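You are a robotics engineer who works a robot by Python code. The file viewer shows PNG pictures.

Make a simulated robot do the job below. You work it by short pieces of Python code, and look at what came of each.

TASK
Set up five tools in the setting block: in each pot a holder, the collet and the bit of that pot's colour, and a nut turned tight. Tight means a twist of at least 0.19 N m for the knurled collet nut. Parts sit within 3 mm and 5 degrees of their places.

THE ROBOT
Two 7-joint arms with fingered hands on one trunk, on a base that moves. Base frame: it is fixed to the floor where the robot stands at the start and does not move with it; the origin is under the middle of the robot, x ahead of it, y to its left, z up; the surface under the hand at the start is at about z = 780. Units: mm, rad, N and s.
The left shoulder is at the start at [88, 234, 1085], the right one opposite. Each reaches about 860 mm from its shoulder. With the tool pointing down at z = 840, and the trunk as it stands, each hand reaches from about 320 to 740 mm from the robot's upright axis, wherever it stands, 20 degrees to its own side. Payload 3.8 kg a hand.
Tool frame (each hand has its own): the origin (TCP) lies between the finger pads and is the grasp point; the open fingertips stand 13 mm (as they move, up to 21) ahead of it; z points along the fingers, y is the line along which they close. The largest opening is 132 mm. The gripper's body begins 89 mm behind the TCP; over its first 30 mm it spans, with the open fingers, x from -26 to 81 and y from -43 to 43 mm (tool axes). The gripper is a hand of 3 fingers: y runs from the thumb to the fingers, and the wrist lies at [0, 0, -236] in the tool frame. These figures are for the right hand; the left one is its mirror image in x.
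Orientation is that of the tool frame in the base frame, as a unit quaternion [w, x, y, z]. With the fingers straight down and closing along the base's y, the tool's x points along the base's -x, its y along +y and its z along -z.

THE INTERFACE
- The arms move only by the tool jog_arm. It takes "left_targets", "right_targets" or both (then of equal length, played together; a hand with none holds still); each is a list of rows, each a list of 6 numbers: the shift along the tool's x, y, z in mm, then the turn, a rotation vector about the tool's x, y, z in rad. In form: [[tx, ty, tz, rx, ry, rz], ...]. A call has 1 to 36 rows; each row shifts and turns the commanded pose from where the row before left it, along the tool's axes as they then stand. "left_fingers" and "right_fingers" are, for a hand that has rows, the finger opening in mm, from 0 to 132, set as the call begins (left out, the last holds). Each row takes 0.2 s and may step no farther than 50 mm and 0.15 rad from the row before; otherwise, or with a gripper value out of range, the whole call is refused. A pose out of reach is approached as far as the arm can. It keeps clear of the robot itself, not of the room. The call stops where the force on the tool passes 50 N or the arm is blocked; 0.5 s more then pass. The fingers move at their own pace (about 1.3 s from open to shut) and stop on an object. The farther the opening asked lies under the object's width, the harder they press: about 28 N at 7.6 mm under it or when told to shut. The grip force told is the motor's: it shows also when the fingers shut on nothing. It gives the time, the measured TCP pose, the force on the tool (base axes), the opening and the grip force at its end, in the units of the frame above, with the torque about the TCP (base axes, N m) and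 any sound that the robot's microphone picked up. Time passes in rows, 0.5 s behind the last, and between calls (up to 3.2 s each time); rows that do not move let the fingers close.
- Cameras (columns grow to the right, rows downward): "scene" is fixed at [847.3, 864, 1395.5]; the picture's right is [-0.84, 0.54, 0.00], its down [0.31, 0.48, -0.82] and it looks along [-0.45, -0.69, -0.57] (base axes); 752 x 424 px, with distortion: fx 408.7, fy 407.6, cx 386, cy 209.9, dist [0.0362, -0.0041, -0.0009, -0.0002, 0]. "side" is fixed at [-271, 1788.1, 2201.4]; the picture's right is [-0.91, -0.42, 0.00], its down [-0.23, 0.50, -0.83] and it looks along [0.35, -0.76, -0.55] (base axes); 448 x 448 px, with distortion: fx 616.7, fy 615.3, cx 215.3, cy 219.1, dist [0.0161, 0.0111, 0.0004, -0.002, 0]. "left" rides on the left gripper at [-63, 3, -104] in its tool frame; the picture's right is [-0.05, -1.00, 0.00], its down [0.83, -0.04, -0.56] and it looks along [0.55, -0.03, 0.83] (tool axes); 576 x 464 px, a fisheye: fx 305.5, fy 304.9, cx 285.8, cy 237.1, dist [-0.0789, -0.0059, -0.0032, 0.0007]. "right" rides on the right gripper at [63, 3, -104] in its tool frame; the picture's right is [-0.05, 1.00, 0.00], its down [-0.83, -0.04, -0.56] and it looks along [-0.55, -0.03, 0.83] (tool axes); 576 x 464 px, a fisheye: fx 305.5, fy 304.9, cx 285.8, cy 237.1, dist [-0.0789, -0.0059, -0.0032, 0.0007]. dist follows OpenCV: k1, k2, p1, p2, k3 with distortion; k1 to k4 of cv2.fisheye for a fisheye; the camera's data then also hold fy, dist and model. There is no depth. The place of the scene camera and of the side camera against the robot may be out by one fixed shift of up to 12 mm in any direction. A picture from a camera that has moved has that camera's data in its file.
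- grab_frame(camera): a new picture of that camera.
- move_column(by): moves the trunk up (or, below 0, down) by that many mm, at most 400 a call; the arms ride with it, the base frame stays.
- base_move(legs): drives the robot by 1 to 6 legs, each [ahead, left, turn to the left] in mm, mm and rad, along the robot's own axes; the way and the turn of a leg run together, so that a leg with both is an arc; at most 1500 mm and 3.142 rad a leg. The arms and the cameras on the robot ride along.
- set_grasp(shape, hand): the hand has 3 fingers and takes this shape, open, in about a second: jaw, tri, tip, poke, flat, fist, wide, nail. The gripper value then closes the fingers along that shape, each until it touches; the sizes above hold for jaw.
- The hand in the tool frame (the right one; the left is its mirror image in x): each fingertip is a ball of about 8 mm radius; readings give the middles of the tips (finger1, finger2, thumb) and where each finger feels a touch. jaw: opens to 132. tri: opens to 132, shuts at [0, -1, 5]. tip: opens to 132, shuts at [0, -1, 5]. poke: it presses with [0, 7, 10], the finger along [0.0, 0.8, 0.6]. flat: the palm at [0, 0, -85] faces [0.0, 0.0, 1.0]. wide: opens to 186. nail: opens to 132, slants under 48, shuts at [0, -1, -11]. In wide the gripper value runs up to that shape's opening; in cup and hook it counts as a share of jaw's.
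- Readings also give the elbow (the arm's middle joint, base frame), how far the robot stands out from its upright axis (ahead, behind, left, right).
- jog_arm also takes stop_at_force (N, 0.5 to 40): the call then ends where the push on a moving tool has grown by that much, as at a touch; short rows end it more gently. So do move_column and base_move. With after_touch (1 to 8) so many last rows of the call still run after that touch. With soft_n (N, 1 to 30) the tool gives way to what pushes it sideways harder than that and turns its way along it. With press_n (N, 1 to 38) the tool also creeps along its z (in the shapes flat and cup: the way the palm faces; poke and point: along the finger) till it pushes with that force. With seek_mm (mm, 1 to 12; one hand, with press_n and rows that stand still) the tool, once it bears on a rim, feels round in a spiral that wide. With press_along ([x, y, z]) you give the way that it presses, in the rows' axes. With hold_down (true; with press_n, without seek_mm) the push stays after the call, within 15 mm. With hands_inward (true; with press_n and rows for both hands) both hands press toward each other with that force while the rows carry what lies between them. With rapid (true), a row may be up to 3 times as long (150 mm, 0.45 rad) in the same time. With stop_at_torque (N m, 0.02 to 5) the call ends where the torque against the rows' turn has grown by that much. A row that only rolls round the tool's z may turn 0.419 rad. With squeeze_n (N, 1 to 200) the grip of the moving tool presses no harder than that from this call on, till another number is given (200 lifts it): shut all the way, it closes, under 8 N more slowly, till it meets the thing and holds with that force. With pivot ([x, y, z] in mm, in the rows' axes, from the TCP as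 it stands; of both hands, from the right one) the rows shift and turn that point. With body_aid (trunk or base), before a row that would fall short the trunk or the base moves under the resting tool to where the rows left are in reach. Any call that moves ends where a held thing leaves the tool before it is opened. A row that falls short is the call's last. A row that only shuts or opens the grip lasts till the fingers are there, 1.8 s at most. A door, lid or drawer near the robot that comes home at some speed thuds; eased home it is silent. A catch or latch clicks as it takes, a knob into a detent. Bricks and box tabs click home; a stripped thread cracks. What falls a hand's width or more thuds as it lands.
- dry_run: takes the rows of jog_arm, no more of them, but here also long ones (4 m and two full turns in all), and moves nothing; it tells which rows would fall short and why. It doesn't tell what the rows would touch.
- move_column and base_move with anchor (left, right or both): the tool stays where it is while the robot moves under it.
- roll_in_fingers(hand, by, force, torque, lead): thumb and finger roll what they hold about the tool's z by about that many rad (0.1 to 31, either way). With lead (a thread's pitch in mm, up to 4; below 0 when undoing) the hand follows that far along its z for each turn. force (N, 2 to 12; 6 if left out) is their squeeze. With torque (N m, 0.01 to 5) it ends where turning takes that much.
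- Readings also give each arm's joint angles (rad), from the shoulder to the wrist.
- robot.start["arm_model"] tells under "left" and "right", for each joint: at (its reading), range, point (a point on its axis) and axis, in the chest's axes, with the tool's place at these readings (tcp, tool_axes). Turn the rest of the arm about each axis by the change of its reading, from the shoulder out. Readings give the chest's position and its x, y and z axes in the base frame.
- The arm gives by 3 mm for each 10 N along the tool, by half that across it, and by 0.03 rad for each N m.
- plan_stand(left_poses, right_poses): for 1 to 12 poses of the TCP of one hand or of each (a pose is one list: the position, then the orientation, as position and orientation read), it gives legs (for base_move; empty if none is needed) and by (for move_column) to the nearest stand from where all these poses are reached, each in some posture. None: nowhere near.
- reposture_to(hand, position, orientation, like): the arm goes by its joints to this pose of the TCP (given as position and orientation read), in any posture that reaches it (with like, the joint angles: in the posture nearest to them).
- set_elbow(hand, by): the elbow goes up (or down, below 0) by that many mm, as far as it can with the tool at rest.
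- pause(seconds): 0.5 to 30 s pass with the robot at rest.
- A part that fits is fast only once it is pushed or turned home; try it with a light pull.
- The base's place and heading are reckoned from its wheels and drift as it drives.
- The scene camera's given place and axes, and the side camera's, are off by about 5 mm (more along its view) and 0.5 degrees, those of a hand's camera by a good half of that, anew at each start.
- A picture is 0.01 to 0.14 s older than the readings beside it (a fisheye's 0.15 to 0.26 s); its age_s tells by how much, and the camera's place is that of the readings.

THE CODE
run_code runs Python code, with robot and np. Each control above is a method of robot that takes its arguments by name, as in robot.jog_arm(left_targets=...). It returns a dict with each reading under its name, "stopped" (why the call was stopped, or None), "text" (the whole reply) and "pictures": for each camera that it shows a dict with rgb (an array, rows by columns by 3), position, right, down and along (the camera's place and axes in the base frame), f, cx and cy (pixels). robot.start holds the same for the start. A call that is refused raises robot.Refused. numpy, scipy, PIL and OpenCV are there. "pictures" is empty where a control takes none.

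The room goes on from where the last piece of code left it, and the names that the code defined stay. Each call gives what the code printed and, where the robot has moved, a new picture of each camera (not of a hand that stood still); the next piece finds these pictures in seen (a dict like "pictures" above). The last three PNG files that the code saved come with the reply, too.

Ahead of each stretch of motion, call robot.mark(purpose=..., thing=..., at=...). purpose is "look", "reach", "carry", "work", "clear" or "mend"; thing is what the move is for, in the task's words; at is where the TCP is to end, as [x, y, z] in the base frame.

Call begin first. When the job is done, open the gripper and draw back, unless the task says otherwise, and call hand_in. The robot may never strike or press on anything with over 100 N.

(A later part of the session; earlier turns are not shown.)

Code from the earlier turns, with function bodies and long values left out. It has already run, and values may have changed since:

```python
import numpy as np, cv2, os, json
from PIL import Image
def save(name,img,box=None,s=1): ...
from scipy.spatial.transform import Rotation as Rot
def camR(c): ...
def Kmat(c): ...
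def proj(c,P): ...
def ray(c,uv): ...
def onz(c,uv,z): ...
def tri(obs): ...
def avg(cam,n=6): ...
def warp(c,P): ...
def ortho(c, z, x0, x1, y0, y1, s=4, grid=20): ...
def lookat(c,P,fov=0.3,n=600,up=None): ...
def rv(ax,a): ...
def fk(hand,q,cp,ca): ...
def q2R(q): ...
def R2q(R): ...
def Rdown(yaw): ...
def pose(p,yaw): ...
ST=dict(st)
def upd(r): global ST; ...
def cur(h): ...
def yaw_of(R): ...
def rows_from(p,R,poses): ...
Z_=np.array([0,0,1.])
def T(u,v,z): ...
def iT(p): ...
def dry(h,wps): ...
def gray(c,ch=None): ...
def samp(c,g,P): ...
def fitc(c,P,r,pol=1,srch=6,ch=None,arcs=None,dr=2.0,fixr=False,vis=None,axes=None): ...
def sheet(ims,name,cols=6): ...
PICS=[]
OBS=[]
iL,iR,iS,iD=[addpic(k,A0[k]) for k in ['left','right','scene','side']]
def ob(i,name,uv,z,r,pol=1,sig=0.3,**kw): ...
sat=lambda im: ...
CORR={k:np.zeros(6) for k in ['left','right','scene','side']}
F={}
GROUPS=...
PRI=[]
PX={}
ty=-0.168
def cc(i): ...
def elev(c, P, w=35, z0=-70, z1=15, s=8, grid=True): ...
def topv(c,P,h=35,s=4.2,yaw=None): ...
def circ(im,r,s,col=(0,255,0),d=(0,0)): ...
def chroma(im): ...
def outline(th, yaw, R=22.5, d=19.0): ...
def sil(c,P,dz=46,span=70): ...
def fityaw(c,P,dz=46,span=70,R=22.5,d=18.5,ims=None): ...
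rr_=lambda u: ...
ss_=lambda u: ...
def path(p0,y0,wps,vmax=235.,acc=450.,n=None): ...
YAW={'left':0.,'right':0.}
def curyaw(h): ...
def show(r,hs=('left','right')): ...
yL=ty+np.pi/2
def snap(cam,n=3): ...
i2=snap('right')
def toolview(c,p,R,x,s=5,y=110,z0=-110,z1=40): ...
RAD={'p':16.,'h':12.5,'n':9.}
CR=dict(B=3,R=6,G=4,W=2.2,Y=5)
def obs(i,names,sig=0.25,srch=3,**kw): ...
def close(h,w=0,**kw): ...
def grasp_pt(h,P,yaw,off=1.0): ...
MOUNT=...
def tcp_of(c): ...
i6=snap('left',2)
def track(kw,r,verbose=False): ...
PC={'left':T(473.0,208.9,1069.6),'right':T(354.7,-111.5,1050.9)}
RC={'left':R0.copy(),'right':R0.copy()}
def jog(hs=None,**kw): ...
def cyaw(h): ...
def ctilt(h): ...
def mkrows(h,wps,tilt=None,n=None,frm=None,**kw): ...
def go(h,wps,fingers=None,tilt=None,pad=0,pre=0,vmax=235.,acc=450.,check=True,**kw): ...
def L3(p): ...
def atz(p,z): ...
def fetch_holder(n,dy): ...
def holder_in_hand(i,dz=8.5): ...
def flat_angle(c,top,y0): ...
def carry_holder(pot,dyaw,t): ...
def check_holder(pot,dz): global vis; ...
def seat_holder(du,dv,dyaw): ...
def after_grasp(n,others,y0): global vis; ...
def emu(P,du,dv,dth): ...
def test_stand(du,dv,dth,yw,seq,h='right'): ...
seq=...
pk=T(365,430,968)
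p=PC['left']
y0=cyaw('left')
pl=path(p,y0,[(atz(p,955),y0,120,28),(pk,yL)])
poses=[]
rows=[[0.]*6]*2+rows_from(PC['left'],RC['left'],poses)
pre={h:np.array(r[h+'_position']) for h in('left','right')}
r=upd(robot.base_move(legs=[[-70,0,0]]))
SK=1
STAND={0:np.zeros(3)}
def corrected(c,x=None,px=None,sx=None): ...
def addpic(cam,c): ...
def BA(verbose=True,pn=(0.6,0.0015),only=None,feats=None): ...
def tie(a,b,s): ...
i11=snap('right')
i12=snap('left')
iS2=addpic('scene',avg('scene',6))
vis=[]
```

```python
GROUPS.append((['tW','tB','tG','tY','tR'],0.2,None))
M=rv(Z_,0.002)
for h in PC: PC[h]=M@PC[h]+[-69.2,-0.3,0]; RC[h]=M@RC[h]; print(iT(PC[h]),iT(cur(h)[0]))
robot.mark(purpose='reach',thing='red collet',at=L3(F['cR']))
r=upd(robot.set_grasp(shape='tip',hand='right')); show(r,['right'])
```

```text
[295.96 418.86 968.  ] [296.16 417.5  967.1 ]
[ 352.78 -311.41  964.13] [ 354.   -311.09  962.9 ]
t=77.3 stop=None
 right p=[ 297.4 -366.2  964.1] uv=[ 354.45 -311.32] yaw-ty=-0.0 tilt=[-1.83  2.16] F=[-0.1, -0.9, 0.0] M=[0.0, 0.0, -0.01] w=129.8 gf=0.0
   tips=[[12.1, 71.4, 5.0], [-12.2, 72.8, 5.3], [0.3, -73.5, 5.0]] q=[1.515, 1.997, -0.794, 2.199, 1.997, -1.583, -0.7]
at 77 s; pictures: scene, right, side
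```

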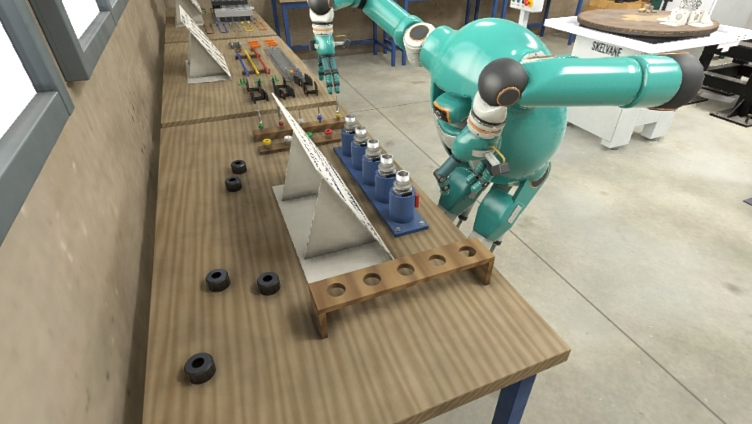

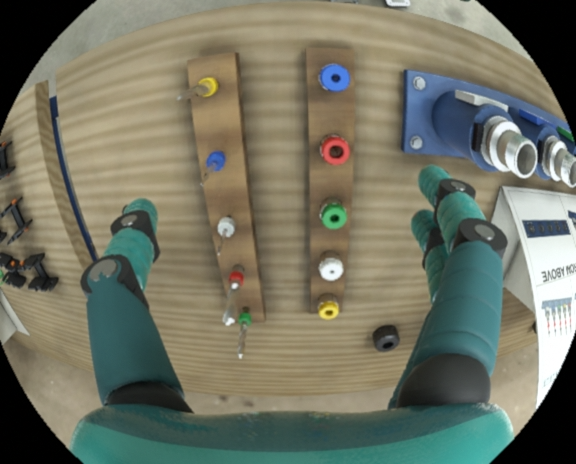

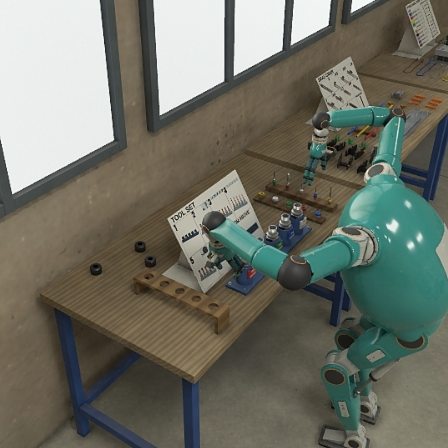

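```python
i13=snap('right'); vis=[]; obs(i13,['cB','cR','cG','cW','cY']); obs(i13,['tW']); obs(i13,['n2'],sig=0.4); OBS[:]=[o for o in OBS if o[0]!=i11]; BA(False)
yR=ty
def reach_collet(k,first=False,dz=2.0,off=(0,0.8)):
    g=F['c'+k]+[0,0,dz]-Rdown(yR)@np.array([off[0],off[1],0])
    robot.mark(purpose='reach',thing=NAME[k]+' collet',at=L3(g))
    p=PC['right']; y0=cyaw('right')
    wps=[] if first else [(atz(p,957),y0,120,22),(T(iT(p)[0]*0.7+iT(g)[0]*0.3,-200,957),yR,None,45)]
    wps+=[(atz(g,865),yR,None,35),(g,yR,80)]
    go('right',wps,fingers=38,pre=0 if first else 2)
NAME=dict(W='white',B='blue',G='green',Y='yellow',R='red')
reach_collet('R',first=True)
```

```text
right cB [-0.02 -0.29  0.  ] 3.56 0.01
right cR [-0.18 -0.42  0.  ] 6.31 0.28
right cG [ 0.28 -0.35  0.  ] 4.19 0.14
right cW [0.5  0.02 0.  ] 1.95 0.15
right cY [0.62 0.15 0.  ] 4.6 0.16
right tW [-0.32 -0.15  0.  ] 12.59 0.15
right n2 [1.13 0.23 0.  ] 8.76 0.22
t=79.2 stop=None
 right p=[ 327.2 -326.7  819.4] uv=[ 377.22 -267.39] yaw-ty=-0.0 tilt=[-1.83  2.16] F=[-0.2, -0.2, 1.0] M=[0.02, 0.0, 0.0] w=43.3 gf=5.5
   tips=[[11.9, 26.3, 4.4], [-12.2, 27.0, 4.9], [0.4, -32.6, 4.0]] q=[1.297, 1.707, -0.923, 2.234, 1.609, -1.367, -0.494]
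  | right joints allow a turn about the tool's z of: [3.491, -2.443]
  right cmd [ 374.39 -267.2   818.67] meas-cmd [ 2.83 -0.19  0.73] rot [-1.83  2.16  0.28] cmd tilt [0. 0.]
at 79 s; pictures: scene, right, side
```

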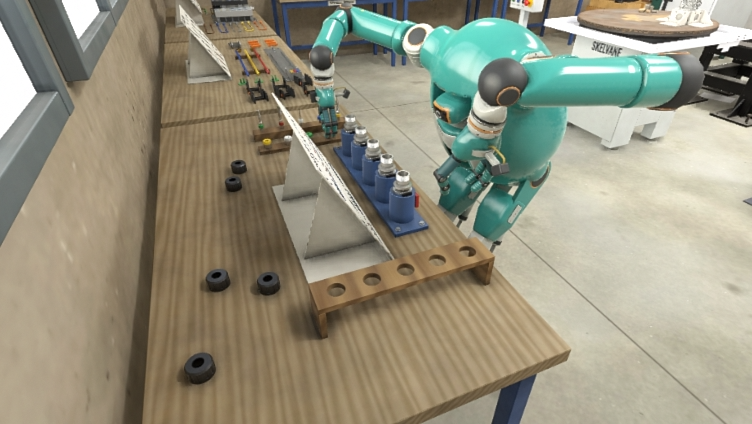

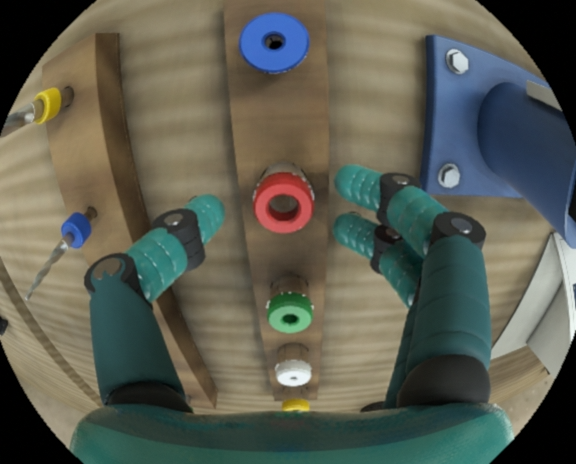

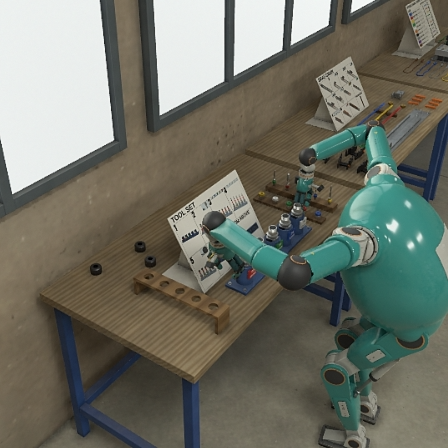

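```python
i14=snap('right'); vis=[]; obs(i14,['cB','cR','cG'],sig=0.2); obs(i14,['cW'],sig=0.4)
sheet(vis,'a.png',4); BA(only=[i13,i14],feats='ct')
def tcpc(i):
    p,R=tcp_of(PICS[i]); px=PX.get(i,np.zeros(6)); t=MOUNT[PICS[i]['cam']][0]
    R2=Rot.from_rotvec(px[3:]).as_matrix()@R; return np.array(PICS[i]['position'])+px[:3]-R2@t,R2
p,R=tcpc(i14); print(iT(p),iT(tcp_of(PICS[i14])[0]),R.T@(F['cR']-p))
Image.fromarray(toolview(cc(i14),p,R,0,s=6)).save('b.png')
```

```text
right cB [-1.48  0.43  0.  ] 3.23 0.15
right cR [-1.01  0.5   0.  ] 6.42 0.4
right cG [-0.02  0.56  0.  ] 4.17 0.23
right cW [0.88 0.64 0.  ] 2.06 0.28
22 right cB(-0.1,-0.1) cR(0.1,0.1) cG(0.1,-0.0) cW(-0.1,-0.0) cY(-0.1,0.1) tW(0.0,-0.0) n2(0.1,0.0) [-0.54  0.07  0.15  0.03  0.38 -0.01]
23 right cB(0.0,-0.0) cR(0.0,0.1) cG(-0.0,-0.1) cW(-0.1,-0.1) [ 0.55 -0.26 -0.51 -0.01  0.54 -0.45]
left [ 2.32 -0.23  2.09 -3.94 -0.51  8.4 ] [0.76 1.14 1.42 2.06 1.4  1.24]
right [ 0.32  2.18 -2.66 -1.65  4.29 -6.04] [1.02 1.27 1.52 1.93 2.11 1.83]
{0: array([-2.8 , -0.53,  4.05])}
cB[ 305.86 -266.14  817.14]±[1.  1.  1.7]
 cG[ 441.56 -265.67  817.16]±[1.1 1.  1.7]
 cR[ 373.62 -265.86  817.1 ]±[1.  1.  1.7]
 cW[ 509.61 -265.54  817.15]±[1.2 1.1 1.7]
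 cY[ 577.66 -265.43  817.13]±[1.2 1.1 1.7]
 tB[335.71 -36.33 913.82]±[1.1 1.  1.7]
 tG[335.16  58.65 913.82]±[1.1 0.9 1.7]
 tR[334.04 248.62 913.81]±[1.3 0.9 1.7]
 tW[ 336.28 -131.28  913.81]±[1.  1.  1.7]
 tY[334.62 153.64 913.79]±[1.2 0.9 1.7]

[ 376.48 -266.46  819.75] [ 375.95 -266.26  820.29] [2.84 0.6  2.66]
at 79 s; pictures: a.png, b.png
```

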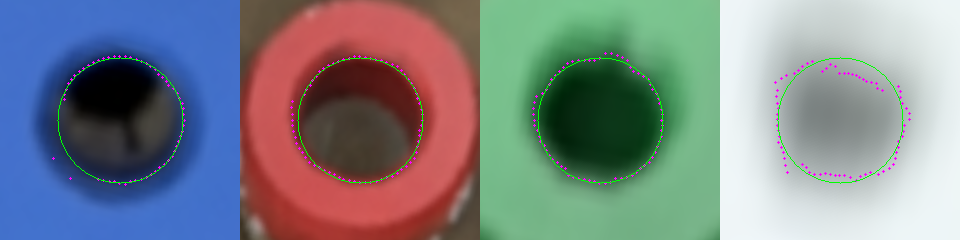

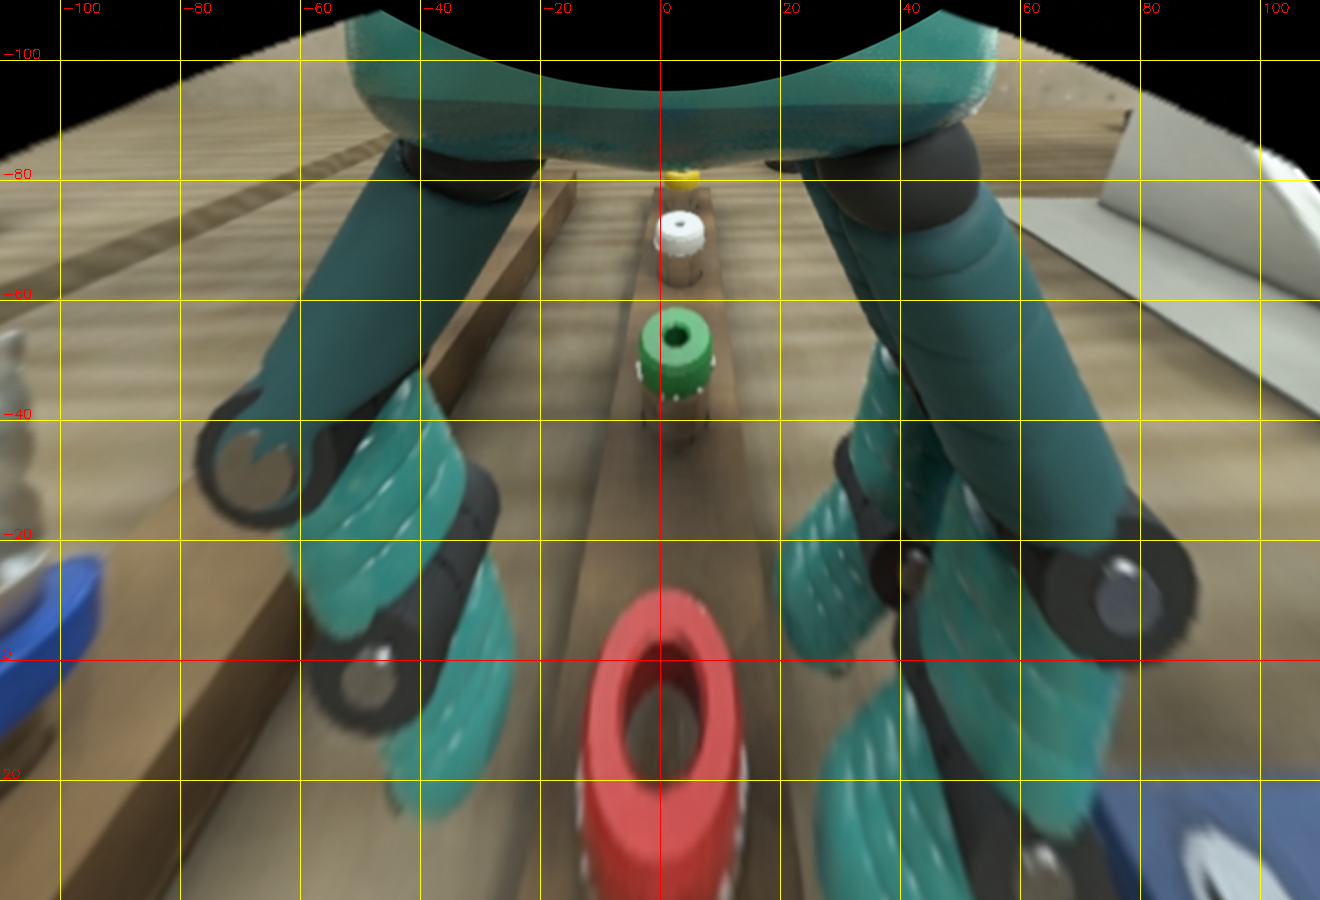

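```python
PC['right']=PC['right']+T(2.0,-0.3,0.7)
go('right',[(PC['right']+T(-2.3,0,-3.0),yR,25)],check=False)
close('right',0,squeeze_n=12)
```

```text
t=79.9 stop=None
 right p=[ 325.9 -326.2  814.8] uv=[ 375.86 -267.11] yaw-ty=-0.0 tilt=[-1.83  2.16] F=[-0.6, 0.2, 0.4] M=[0.04, 0.02, 0.01] w=37.4 gf=0.0
   tips=[[11.5, 27.0, 4.7], [-12.2, 26.7, 5.7], [-0.1, -28.1, 3.8]] q=[1.29, 1.707, -0.927, 2.241, 1.6, -1.361, -0.487]
  | right joints allow a turn about the tool's z of: [3.491, -2.443]
  right cmd [ 374.09 -267.5   816.37] meas-cmd [ 1.77  0.39 -1.57] rot [-1.83  2.16  0.28] cmd tilt [ 0. -0.]
t=81.2 stop=None
 right p=[ 325.8 -326.2  815. ] uv=[ 375.76 -267.13] yaw-ty=-0.0 tilt=[-1.83  2.16] F=[0.5, 0.1, 1.2] M=[0.0, 0.01, 0.0] w=17.8 gf=7.2
   tips=[[12.3, 14.0, 6.3], [-12.0, 15.9, 5.0], [-0.1, -21.0, 3.4]] q=[1.29, 1.707, -0.927, 2.241, 1.602, -1.36, -0.487]
  | left_mean force: [-0.14, 0.02, 0.07]
  | right_mean force: [-0.13, -0.16, 0.04]
  | right_touch: [[6.7, 10.1, 6.4], [-8.3, 10.5, 4.8], [-1.3, -14.1, 5.6]]
  | right joints allow a turn about the tool's z of: [3.491, -2.443]
  right cmd [ 374.09 -267.5   816.37] meas-cmd [ 1.67  0.37 -1.37] rot [-1.83  2.16  0.28] cmd tilt [ 0. -0.]
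at 81 s; pictures: scene, right, side
```

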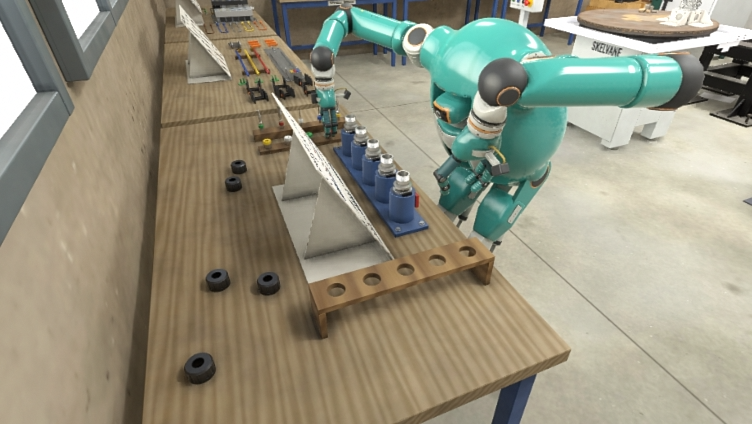

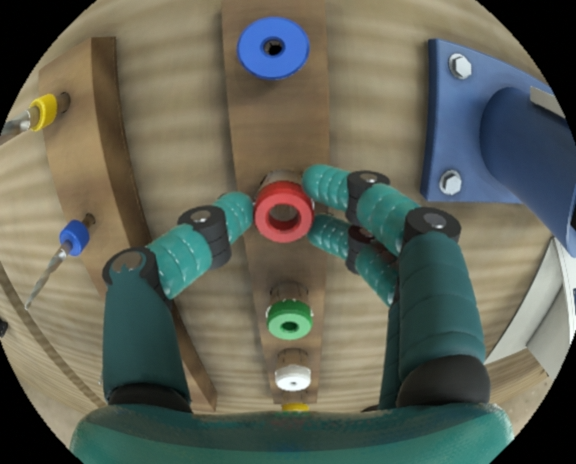

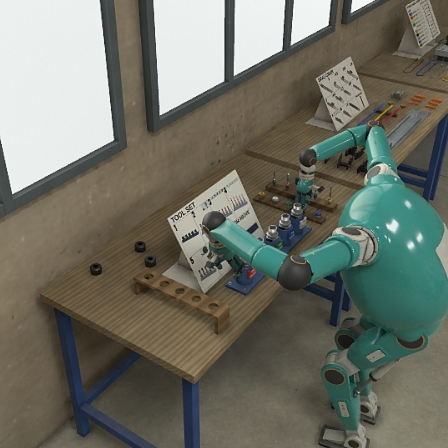

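```python
def circle3(P):
    P=np.array(P)[:,:2]; A=2*(P[1:]-P[0]); b=(P[1:]**2).sum(1)-(P[0]**2).sum(); c=np.linalg.solve(A,b); return c,np.linalg.norm(P[0]-c)
COLCH=dict(R=[1,-.5,-.5],B=[-.5,-.5,1],G=[-.5,1,-.5],Y=[.5,.5,-1],W=[.2,.3,.5])
def collet_in_hand(i,k,tz):
    c=cc(i); p,R=tcpc(i)
    h=fitc(c,p+R@[0,0,tz],CR[k],1,srch=4,vis=vis,ch=sat,dr=2.5); t=R.T@(h[0]-p)
    o=fitc(c,h[0],12.2,-1,srch=0,vis=vis,ch=COLCH[k],arcs=[(-75,50)],dr=3)
    print('collet hole',iT(h[0]),round(h[1],2),'in tool',t,'| outer',R.T@(o[0]-p),round(o[1],2),'| tips',circle3(ST['right_fingertips']))
    return h[0],t
i15=snap('right',2); vis=[]; obs(i15,['cB','cG'],sig=0.2); obs(i15,['cW'],sig=0.4); BA(False)
p,R=tcpc(i15); tz=p[2]-F['cR'][2]; print(iT(p),tz); top,t=collet_in_hand(i15,'R',tz)
def carry_collet(k,t,z=953):
    p=PC['right']; tgt=atz(F['t'+k]-Rdown(yR)@np.array([t[0],t[1],0]),z)
    robot.mark(purpose='carry',thing='%s collet into the holder in the %s pot'%(NAME[k],NAME[k]),at=L3(atz(tgt,922)))
    u0=iT(p)[0]; u1=iT(tgt)[0]
    wps=[(p+[0,0,14],yR,45,4),(atz(p,880),yR,150,25),(T(u1+(u0-u1)*0.25,-215,975),yR,None,45),(atz(tgt,975),yR,None,16),(tgt,yR,60)]
    go('right',wps,pad=2)
carry_collet('R',t)
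```

```text
right cB [0.25 0.85 0.  ] 3.19 0.16
right cG [-0.47  0.9   0.  ] 4.1 0.61
right cW [-0.91  1.08  0.  ] 1.75 0.16
[ 374.09 -265.83  816.12] -0.9268796838828166
collet hole [ 373.68 -265.38  817.04] 6.4 in tool [ 0.42  0.46 -0.93] | outer [ 0.03  0.41 -0.93] 11.97 | tips (array([-1.09, -0.95]), np.float64(20.07308598672049))
t=85.3 stop=None
 right p=[371.1 191.  953.5] uv=[333.94 250.36] yaw-ty=-0.0 tilt=[-1.83  2.16] F=[0.0, -0.5, -1.4] M=[0.03, 0.03, 0.0] w=16.9 gf=12.1
   tips=[[12.3, 13.2, 3.9], [-12.0, 15.1, 5.6], [0.2, -19.4, 3.6]] q=[2.276, 0.155, -1.211, 1.096, 1.702, -1.7, 0.049]
  | left_mean force: [0.44, 0.17, 0.19]
  | right_mean force: [-0.05, -0.16, -0.82]
  | right_touch: [[8.2, 9.7, 5.0], [-9.6, 12.0, 4.8], [-2.7, -12.8, 3.8]]
  | right joints allow a turn about the tool's z of: [2.967, -2.967]
  right cmd [334.47 248.47 953.  ] meas-cmd [-0.53  1.9   0.5 ] rot [-1.83  2.16  0.28] cmd tilt [ 0. -0.]
at 85 s; pictures: scene, right, side
```

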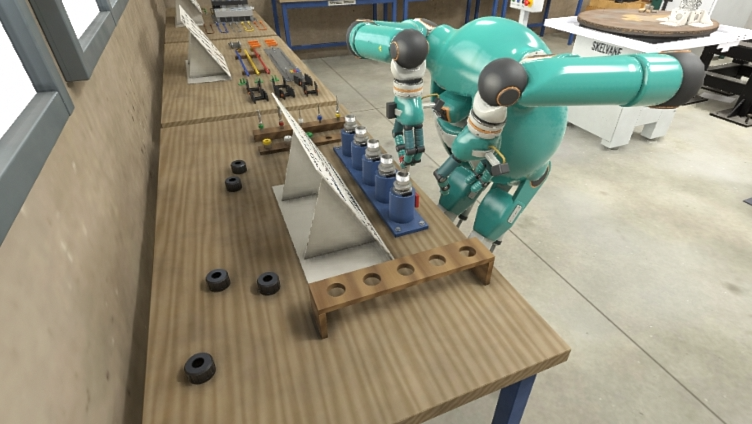

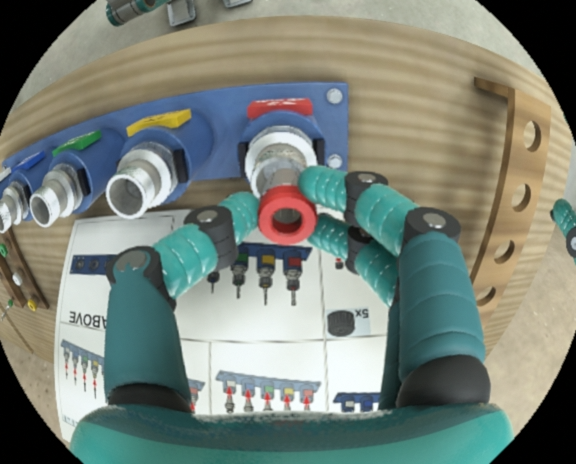

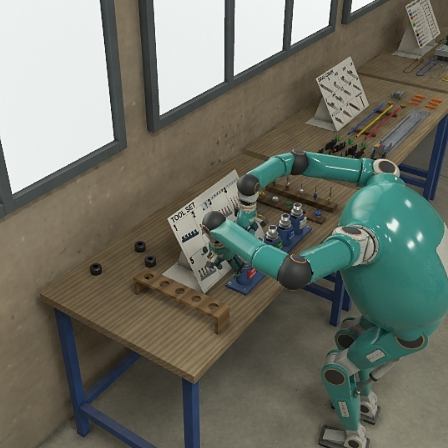

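```python
i16=snap('right',2); vis=[]; obs(i16,['tY','tG']); obs(i16,['tB'],sig=0.4); 
BA(only=[i16],feats='t')
top,t=collet_in_hand(i16,'R',-0.9); print('collet - holder',iT(top-F['tR']))
sheet(vis,'a.png',5)
cL_=corrected(dict(avg('left',3),cam='left'),None,PX.get(i12))
Image.fromarray(np.hstack([elev(cL_,F['tR'],w=40,z0=-50,z1=70,s=7),elev(cc(i16),F['tR'],w=40,z0=-60,z1=60,s=7)])).save('b.png')
sheet([circ(circ(topv(cc(i16),F['tR'],h=30,s=9),12.7,9),15.5,9)],'c.png',1)
```

```text
right tY [1.75 1.6  0.  ] 12.58 0.15
right tG [1.29 3.1  0.  ] 12.25 0.31
right tB [1.86 5.23 0.  ] 11.3 0.55
25 right tY(0.0,-0.1) tG(-0.0,0.1) tB(-0.4,-0.2) [-0.51 -0.13  0.33 -0.81  0.46 -0.74]
left [ 2.48 -0.17  2.15 -3.85 -0.79  8.95] [0.75 1.14 1.42 2.06 1.36 1.2 ]
right [ 0.33  2.19 -3.16 -1.35  1.72 -5.31] [0.9  1.24 1.5  1.86 1.65 1.4 ]
{0: array([-1.85,  0.42,  2.72])}
tB[336.43 -35.79 913.47]±[1.  0.9 1.7]
 tG[335.88  59.21 913.41]±[1.  0.9 1.7]
 tR[335.29 249.16 913.48]±[1.1 0.9 1.7]
 tW[ 336.65 -130.74  913.49]±[1.  1.  1.7]
 tY[335.74 154.14 913.49]±[1.  0.8 1.7]

collet hole [333.93 252.73 955.45] 6.2 in tool [-1.21  1.49 -0.9 ] | outer [-1.38  1.5  -0.9 ] 11.85 | tips (array([-0.99, -0.41]), np.float64(19.023926415593838))
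collet - holder [-1.36  3.57 41.97]
at 85 s; pictures: a.png, b.png, c.png
```

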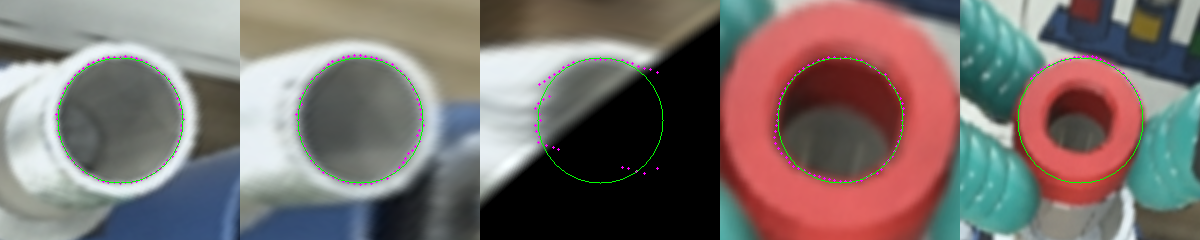

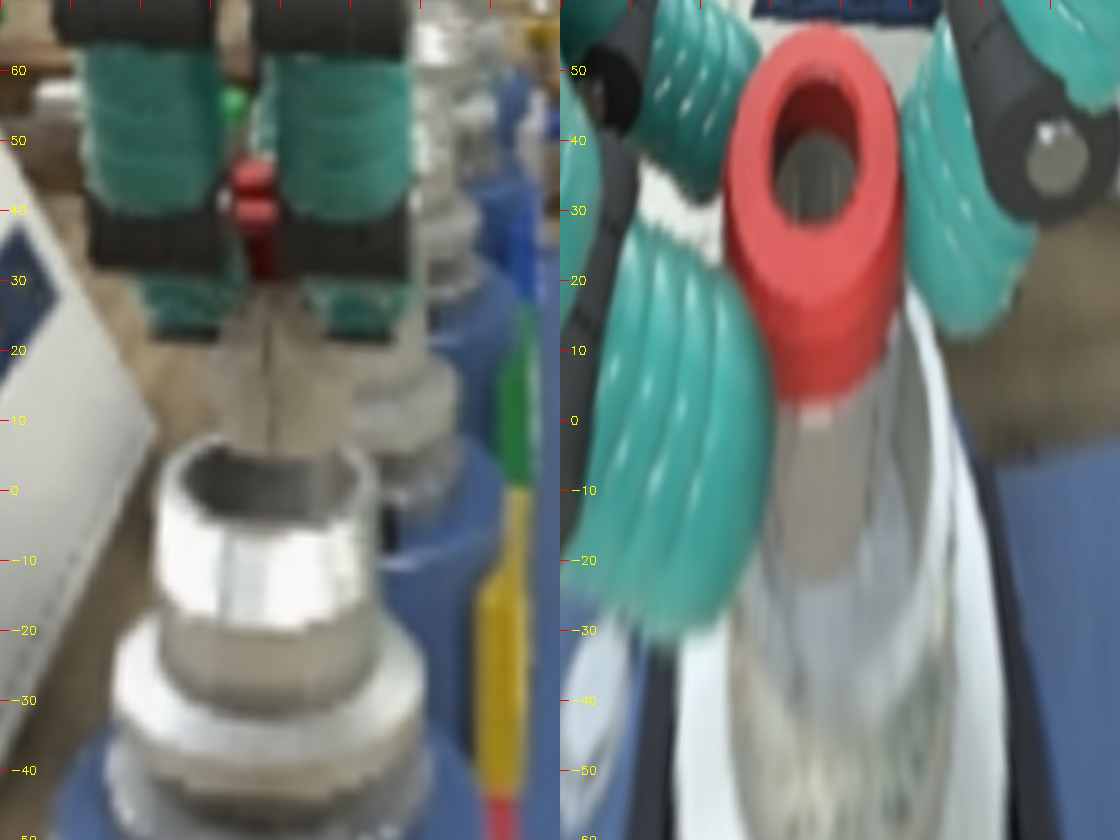

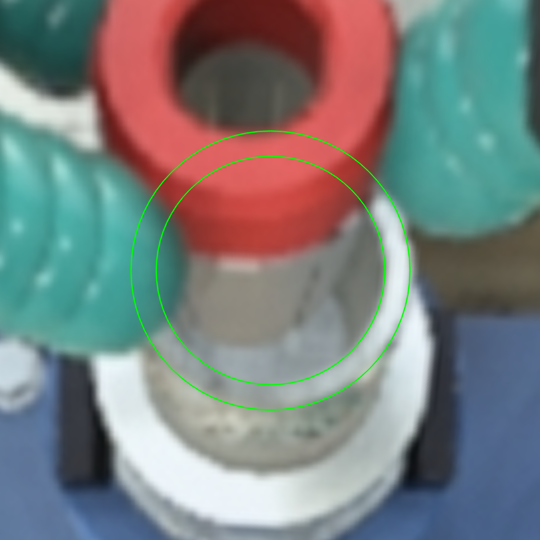

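```python
OBS[:]=[o for o in OBS if not(o[0]==i16 and o[1]=='tB')]
def seat_collet(du,dv,f=5):
    p=PC['right']; a=p+T(du,dv,-6)
    r=go('right',[(a,yR,25,3),(atz(a,917),yR,25)],stop_at_force=f,check=False); return r
seat_collet(2.0,-2.7)
def side_view(k,i=None,z0=-40,z1=60):
    cL_=corrected(dict(avg('left',3),cam='left'),None,PX.get(i12)); i=snap('right',2) if i is None else i
    Image.fromarray(np.hstack([elev(cL_,F['t'+k],w=40,z0=z0,z1=z1,s=7),elev(cc(i),F['t'+k],w=40,z0=z0-20,z1=z1-20,s=7)])).save('b.png'); return i
side_view('R')
```

```text
t=87.4 stop=stopped in row 8 (right hand): the force on the tool changed by as much as was asked; the commanded pose now lies on the row's line, as far along as the tool got
 right p=[372.3 186.5 927.5] uv=[335.87 246.13] yaw-ty=-0.0 tilt=[-3.82  2.33] F=[-1.3, 0.1, -0.1] M=[0.04, 0.05, 0.03] w=17.2 gf=11.9
   tips=[[12.3, 13.2, 3.9], [-12.0, 14.8, 3.9], [0.2, -19.4, 3.6]] q=[2.222, 0.166, -1.227, 1.14, 1.667, -1.669, 0.061]
  | right_touch: [[6.9, 10.0, 5.9], [-8.9, 10.5, 5.6], [-1.8, -13.2, 4.4]]
  | right joints allow a turn about the tool's z of: [2.967, -2.967]
  | stopped in row 8 (right hand): the force on the tool changed by as much as was asked; the commanded pose now lies on the row's line, as far along as the tool got
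  right cmd [336.47 245.77 927.5 ] meas-cmd [-0.6   0.36  0.  ] rot [-3.82  2.33  0.28] cmd tilt [0. 0.]
at 87 s; pictures: scene, right, side, b.png
```

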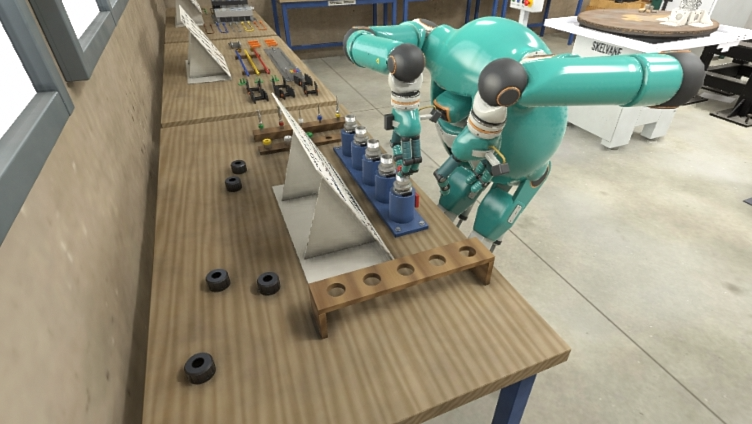

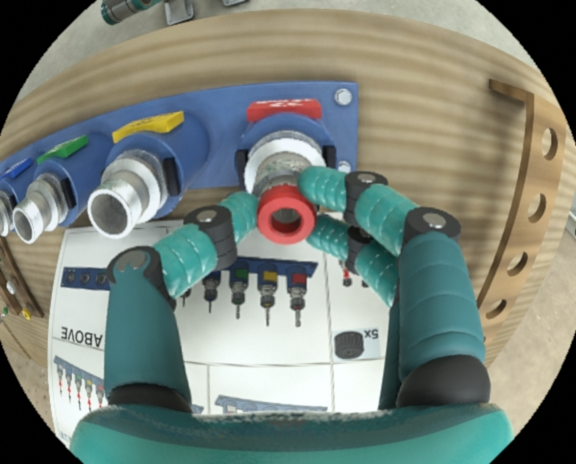

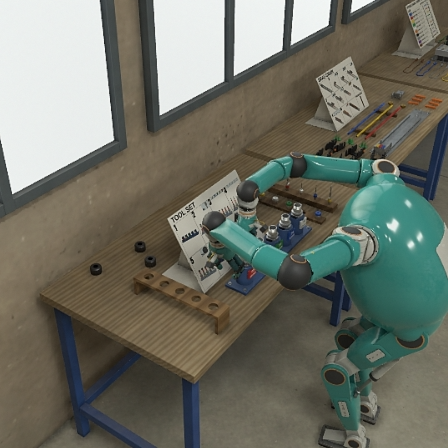

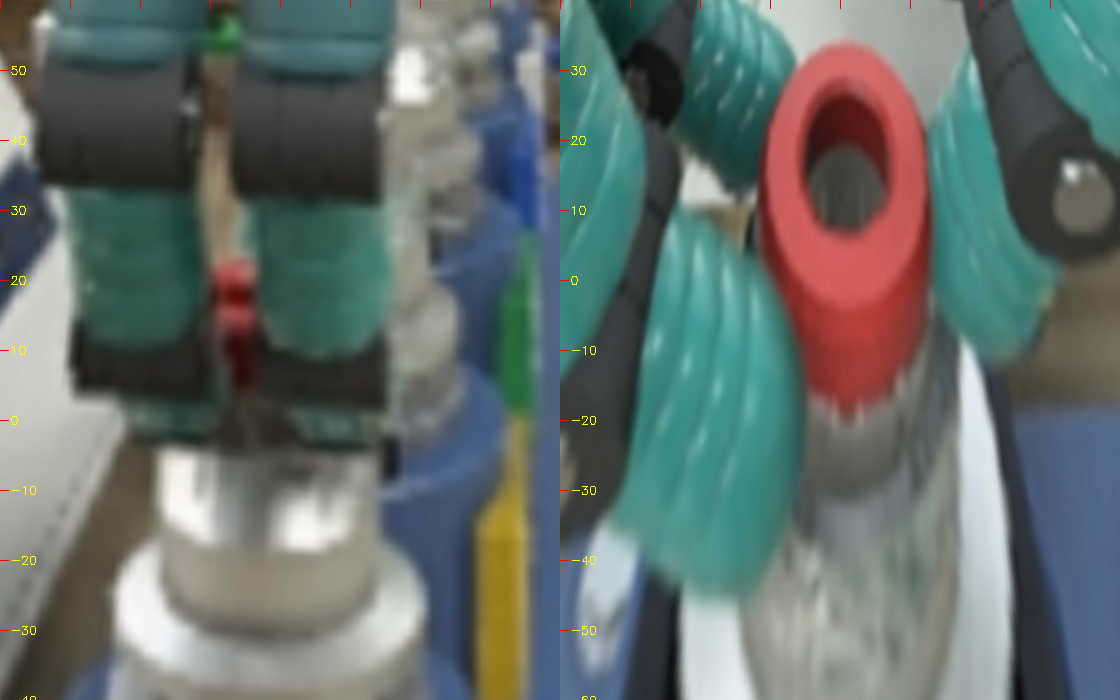

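```python
def reach_collet(k,dz=2.0,off=(-0.3,0.8)):
    g=F['c'+k]+[0,0,dz]-Rdown(yR)@np.array([off[0],off[1],0])
    robot.mark(purpose='reach',thing=NAME[k]+' collet',at=L3(g))
    p=PC['right']; y0=cyaw('right'); u0,u1=iT(p)[0],iT(g)[0]
    wps=[(atz(p,960),y0,120,20),(T(u0+(u1-u0)*0.2,-190,960),yR,None,55),(atz(g,862),yR,None,28),(g+[0,0,10],yR,70,3),(g,yR,25)]
    go('right',wps,fingers=38,pre=2)
def look_collet(k,others):
    global vis
    i=snap('right',2); vis=[]; obs(i,['c'+o for o in k+others],sig=0.25); BA(False)
    p,R=tcpc(i); t=R.T@(F['c'+k]-p); print('TCP',iT(p),'collet in tool',t); sheet(vis,'a.png',4); return i,t
reach_collet('Y'); i17,t=look_collet('Y','W')
cL_=corrected(dict(avg('left',3),cam='left'),None,PX.get(i12))
Image.fromarray(elev(cL_,F['tR'],w=40,z0=-40,z1=40,s=8)).save('b.png')
```

```text
t=93.5 stop=None
 right p=[ 524.1 -360.3  816.7] uv=[ 576.97 -267.59] yaw-ty=-0.0 tilt=[-1.83  2.16] F=[-0.5, -0.4, 0.2] M=[0.0, -0.01, 0.01] w=40.6 gf=0.0
   tips=[[12.4, 27.0, 4.8], [-12.2, 26.0, 5.2], [0.2, -29.0, 3.5]] q=[1.618, 1.25, -1.121, 1.33, 1.567, -1.515, -0.946]
  | right joints allow a turn about the tool's z of: [3.84, -1.92]
  right cmd [ 577.89 -266.72  818.85] meas-cmd [-0.92 -0.87 -2.15] rot [-1.83  2.16  0.28] cmd tilt [0. 0.]
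right cY [-1.58  1.37  0.  ] 5.29 0.31
right cW [-1.06  1.45  0.  ] 2.62 0.33
TCP [ 577.35 -266.34  816.52] collet in tool [-0.35  0.95 -0.43]
at 93 s; pictures: scene, right, side, a.png, b.png
```

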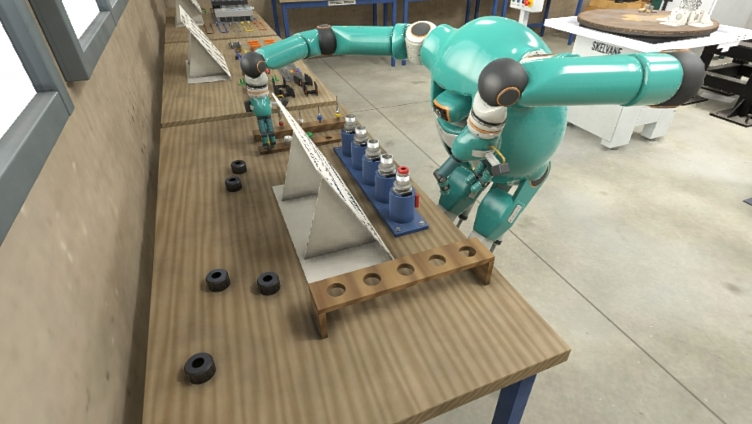

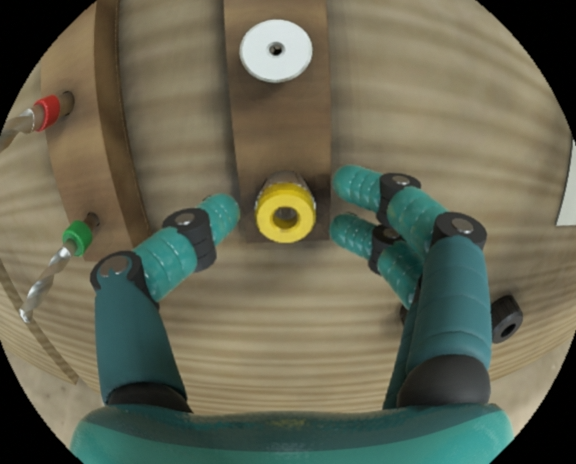

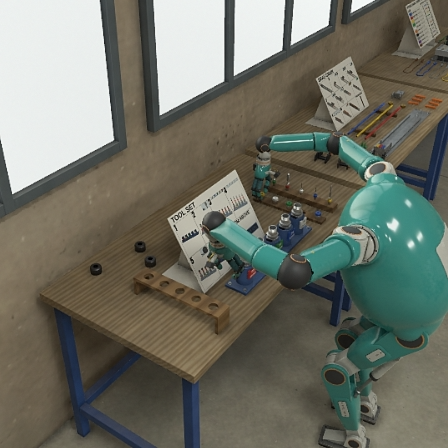

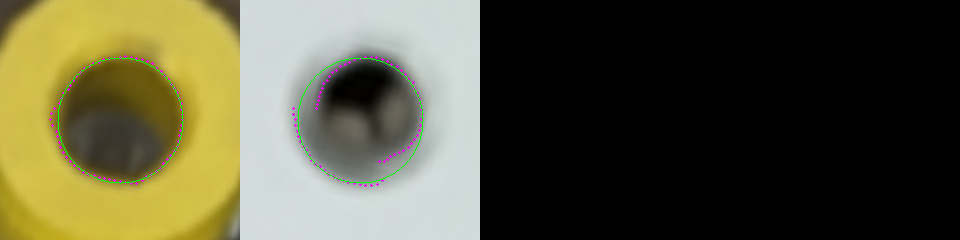

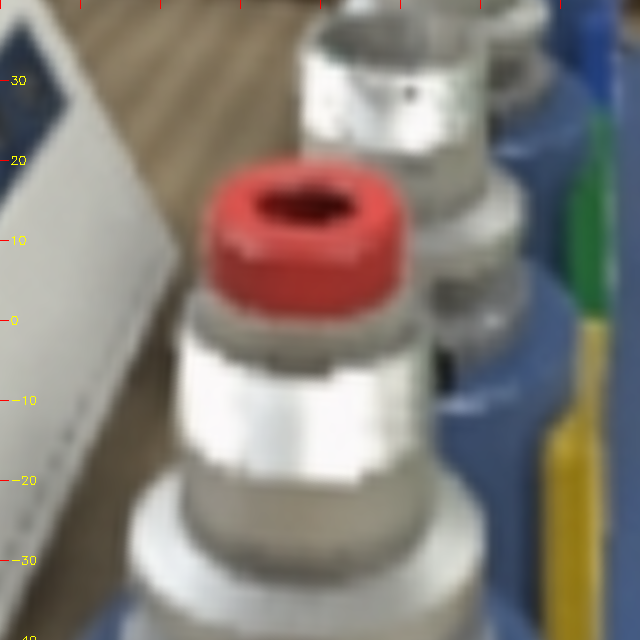

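```python
def check_collet(k,tz,others):
    global vis
    i=snap('right',2); vis=[]
    if others: obs(i,['t'+o for o in others])
    BA(False); top,t=collet_in_hand(i,k,tz); d=iT(top-F['t'+k]); print('collet - holder',d)
    sheet(vis,'a.png',5); side_view(k,i,-30,70); return i,d
close('right',0,squeeze_n=12)
assert len(ST.get('right_touch',[]))==3
carry_collet('Y',(-0.8,1.2)); i18,d=check_collet('Y',-0.43,'G')
```

```text
t=95.0 stop=None
 right p=[ 524.1 -360.4  817. ] uv=[ 576.98 -267.69] yaw-ty=-0.0 tilt=[-1.83  2.16] F=[0.0, -0.5, -0.1] M=[-0.04, 0.05, 0.0] w=17.7 gf=8.4
   tips=[[12.0, 15.5, 5.1], [-12.2, 17.0, 6.4], [-0.1, -19.3, 4.4]] q=[1.618, 1.25, -1.121, 1.332, 1.567, -1.515, -0.946]
  | left_mean force: [-0.08, -0.01, -0.24]
  | right_mean force: [-0.25, -0.14, 0.15]
  | right_touch: [[5.2, 10.4, 5.2], [-8.8, 11.3, 6.3], [-1.0, -11.7, 4.4]]
  | right joints allow a turn about the tool's z of: [3.84, -1.92]
  right cmd [ 577.89 -266.72  818.85] meas-cmd [-0.9  -0.97 -1.85] rot [-1.83  2.16  0.28] cmd tilt [0. 0.]
t=99.4 stop=None
 right p=[355.   96.8 953.7] uv=[333.82 154.8 ] yaw-ty=-0.0 tilt=[-1.83  2.16] F=[-0.2, -0.4, -1.5] M=[0.03, 0.01, -0.02] w=15.6 gf=12.2
   tips=[[11.8, 13.1, 3.9], [-12.2, 15.8, 6.2], [0.6, -16.6, 4.6]] q=[2.182, 0.463, -1.185, 1.564, 1.737, -1.709, 0.197]
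  | left_mean force: [0.1, 0.53, 0.16]
  | right_mean force: [-0.07, 0.5, -1.1]
  | right_touch: [[6.3, 9.3, 4.7], [-9.9, 12.0, 6.3], [-2.4, -10.7, 5.0]]
  | right joints allow a turn about the tool's z of: [2.793, -3.142]
  right cmd [334.96 153.18 953.  ] meas-cmd [-1.14  1.62  0.7 ] rot [-1.83  2.16  0.28] cmd tilt [0. 0.]
right tG [ 1.28 -1.22  0.  ] 12.71 0.15
collet hole [335.06 157.57 953.46] 5.1 in tool [-1.34  2.62 -0.43] | outer [-1.64  2.43 -0.43] 11.65 | tips (array([-1.69,  1.22]), np.float64(17.970776922904943))
collet - holder [-0.94  3.29 39.69]
at 99 s; pictures: scene, right, side, a.png, b.png
```

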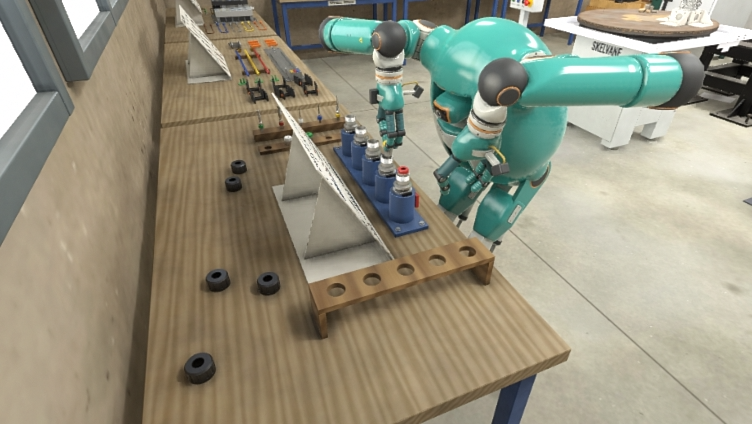

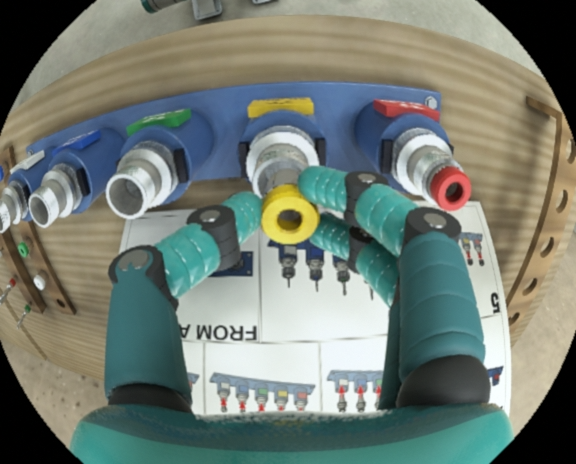

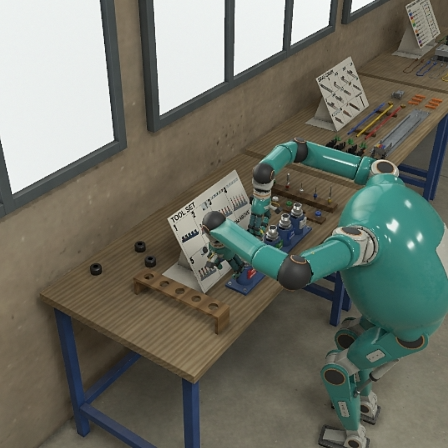

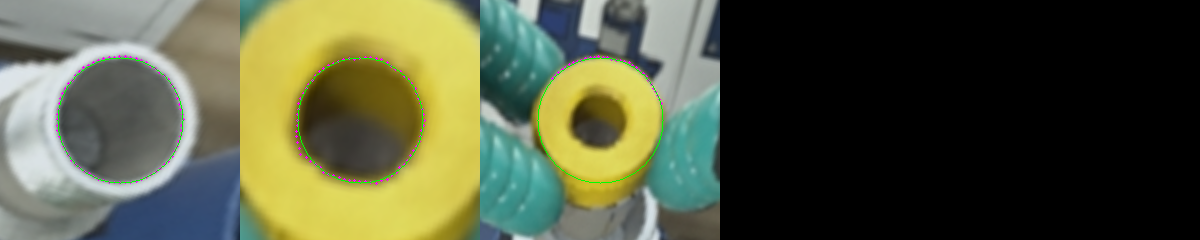

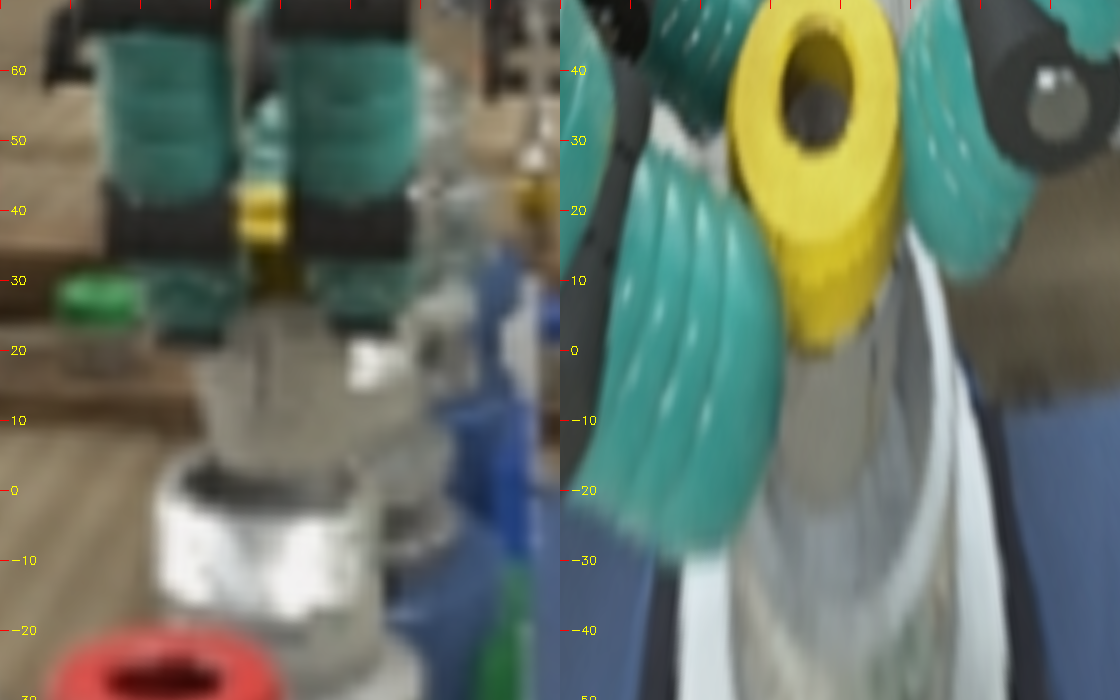

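```python
r=seat_collet(1.4,-2.2,f=6)
if r['right_position'][2]<930:
    reach_collet('G'); i19,t=look_collet('G','W')
    cL_=corrected(dict(avg('left',3),cam='left'),None,PX.get(i12))
    Image.fromarray(np.hstack([elev(cL_,F['t'+k],w=30,z0=-30,z1=40,s=8) for k in 'RY'])).save('b.png')
```

```text
t=101.5 stop=stopped in row 8 (right hand): the force on the tool changed by as much as was asked; the commanded pose now lies on the row's line, as far along as the tool got
 right p=[355.5  93.9 928.2] uv=[334.79 152.02] yaw-ty=0.1 tilt=[-3.82  2.32] F=[-2.9, -0.3, 0.9] M=[0.02, 0.01, 0.02] w=16.4 gf=11.2
   tips=[[11.8, 13.1, 3.9], [-11.9, 15.4, 5.5], [0.3, -17.8, 5.2]] q=[2.135, 0.466, -1.204, 1.592, 1.695, -1.677, 0.201]
  | right_touch: [[6.6, 9.5, 7.4], [-9.7, 10.6, 6.2], [-2.5, -12.1, 5.4]]
  | right joints allow a turn about the tool's z of: [2.793, -3.142]
  | stopped in row 8 (right hand): the force on the tool changed by as much as was asked; the commanded pose now lies on the row's line, as far along as the tool got
  right cmd [336.36 150.98 928.2 ] meas-cmd [-1.57  1.04  0.  ] rot [-3.82  2.33 -1.88] cmd tilt [0. 0.]
t=106.5 stop=None
 right p=[ 391.6 -334.8  817.5] uv=[ 442.07 -264.61] yaw-ty=-0.0 tilt=[-1.83  2.16] F=[-0.5, 0.7, 0.5] M=[0.02, 0.01, -0.02] w=36.3 gf=0.1
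   tips=[[11.4, 26.8, 4.8], [-11.9, 27.6, 4.9], [0.0, -27.6, 4.8]] q=[1.515, 1.59, -1.115, 1.991, 1.623, -1.4, -0.613]
  | right joints allow a turn about the tool's z of: [3.491, -2.269]
  right cmd [ 441.36 -266.19  818.98] meas-cmd [ 0.71  1.58 -1.48] rot [-1.83  2.16  0.28] cmd tilt [0. 0.]
right cG [-1.43 -0.28  0.  ] 4.26 0.29
right cW [-1.87 -0.34  0.  ] 2.02 0.15
TCP [ 441.01 -263.8   818.45] collet in tool [-0.45 -1.67  1.58]
at 107 s; pictures: scene, right, side, a.png, b.png
```

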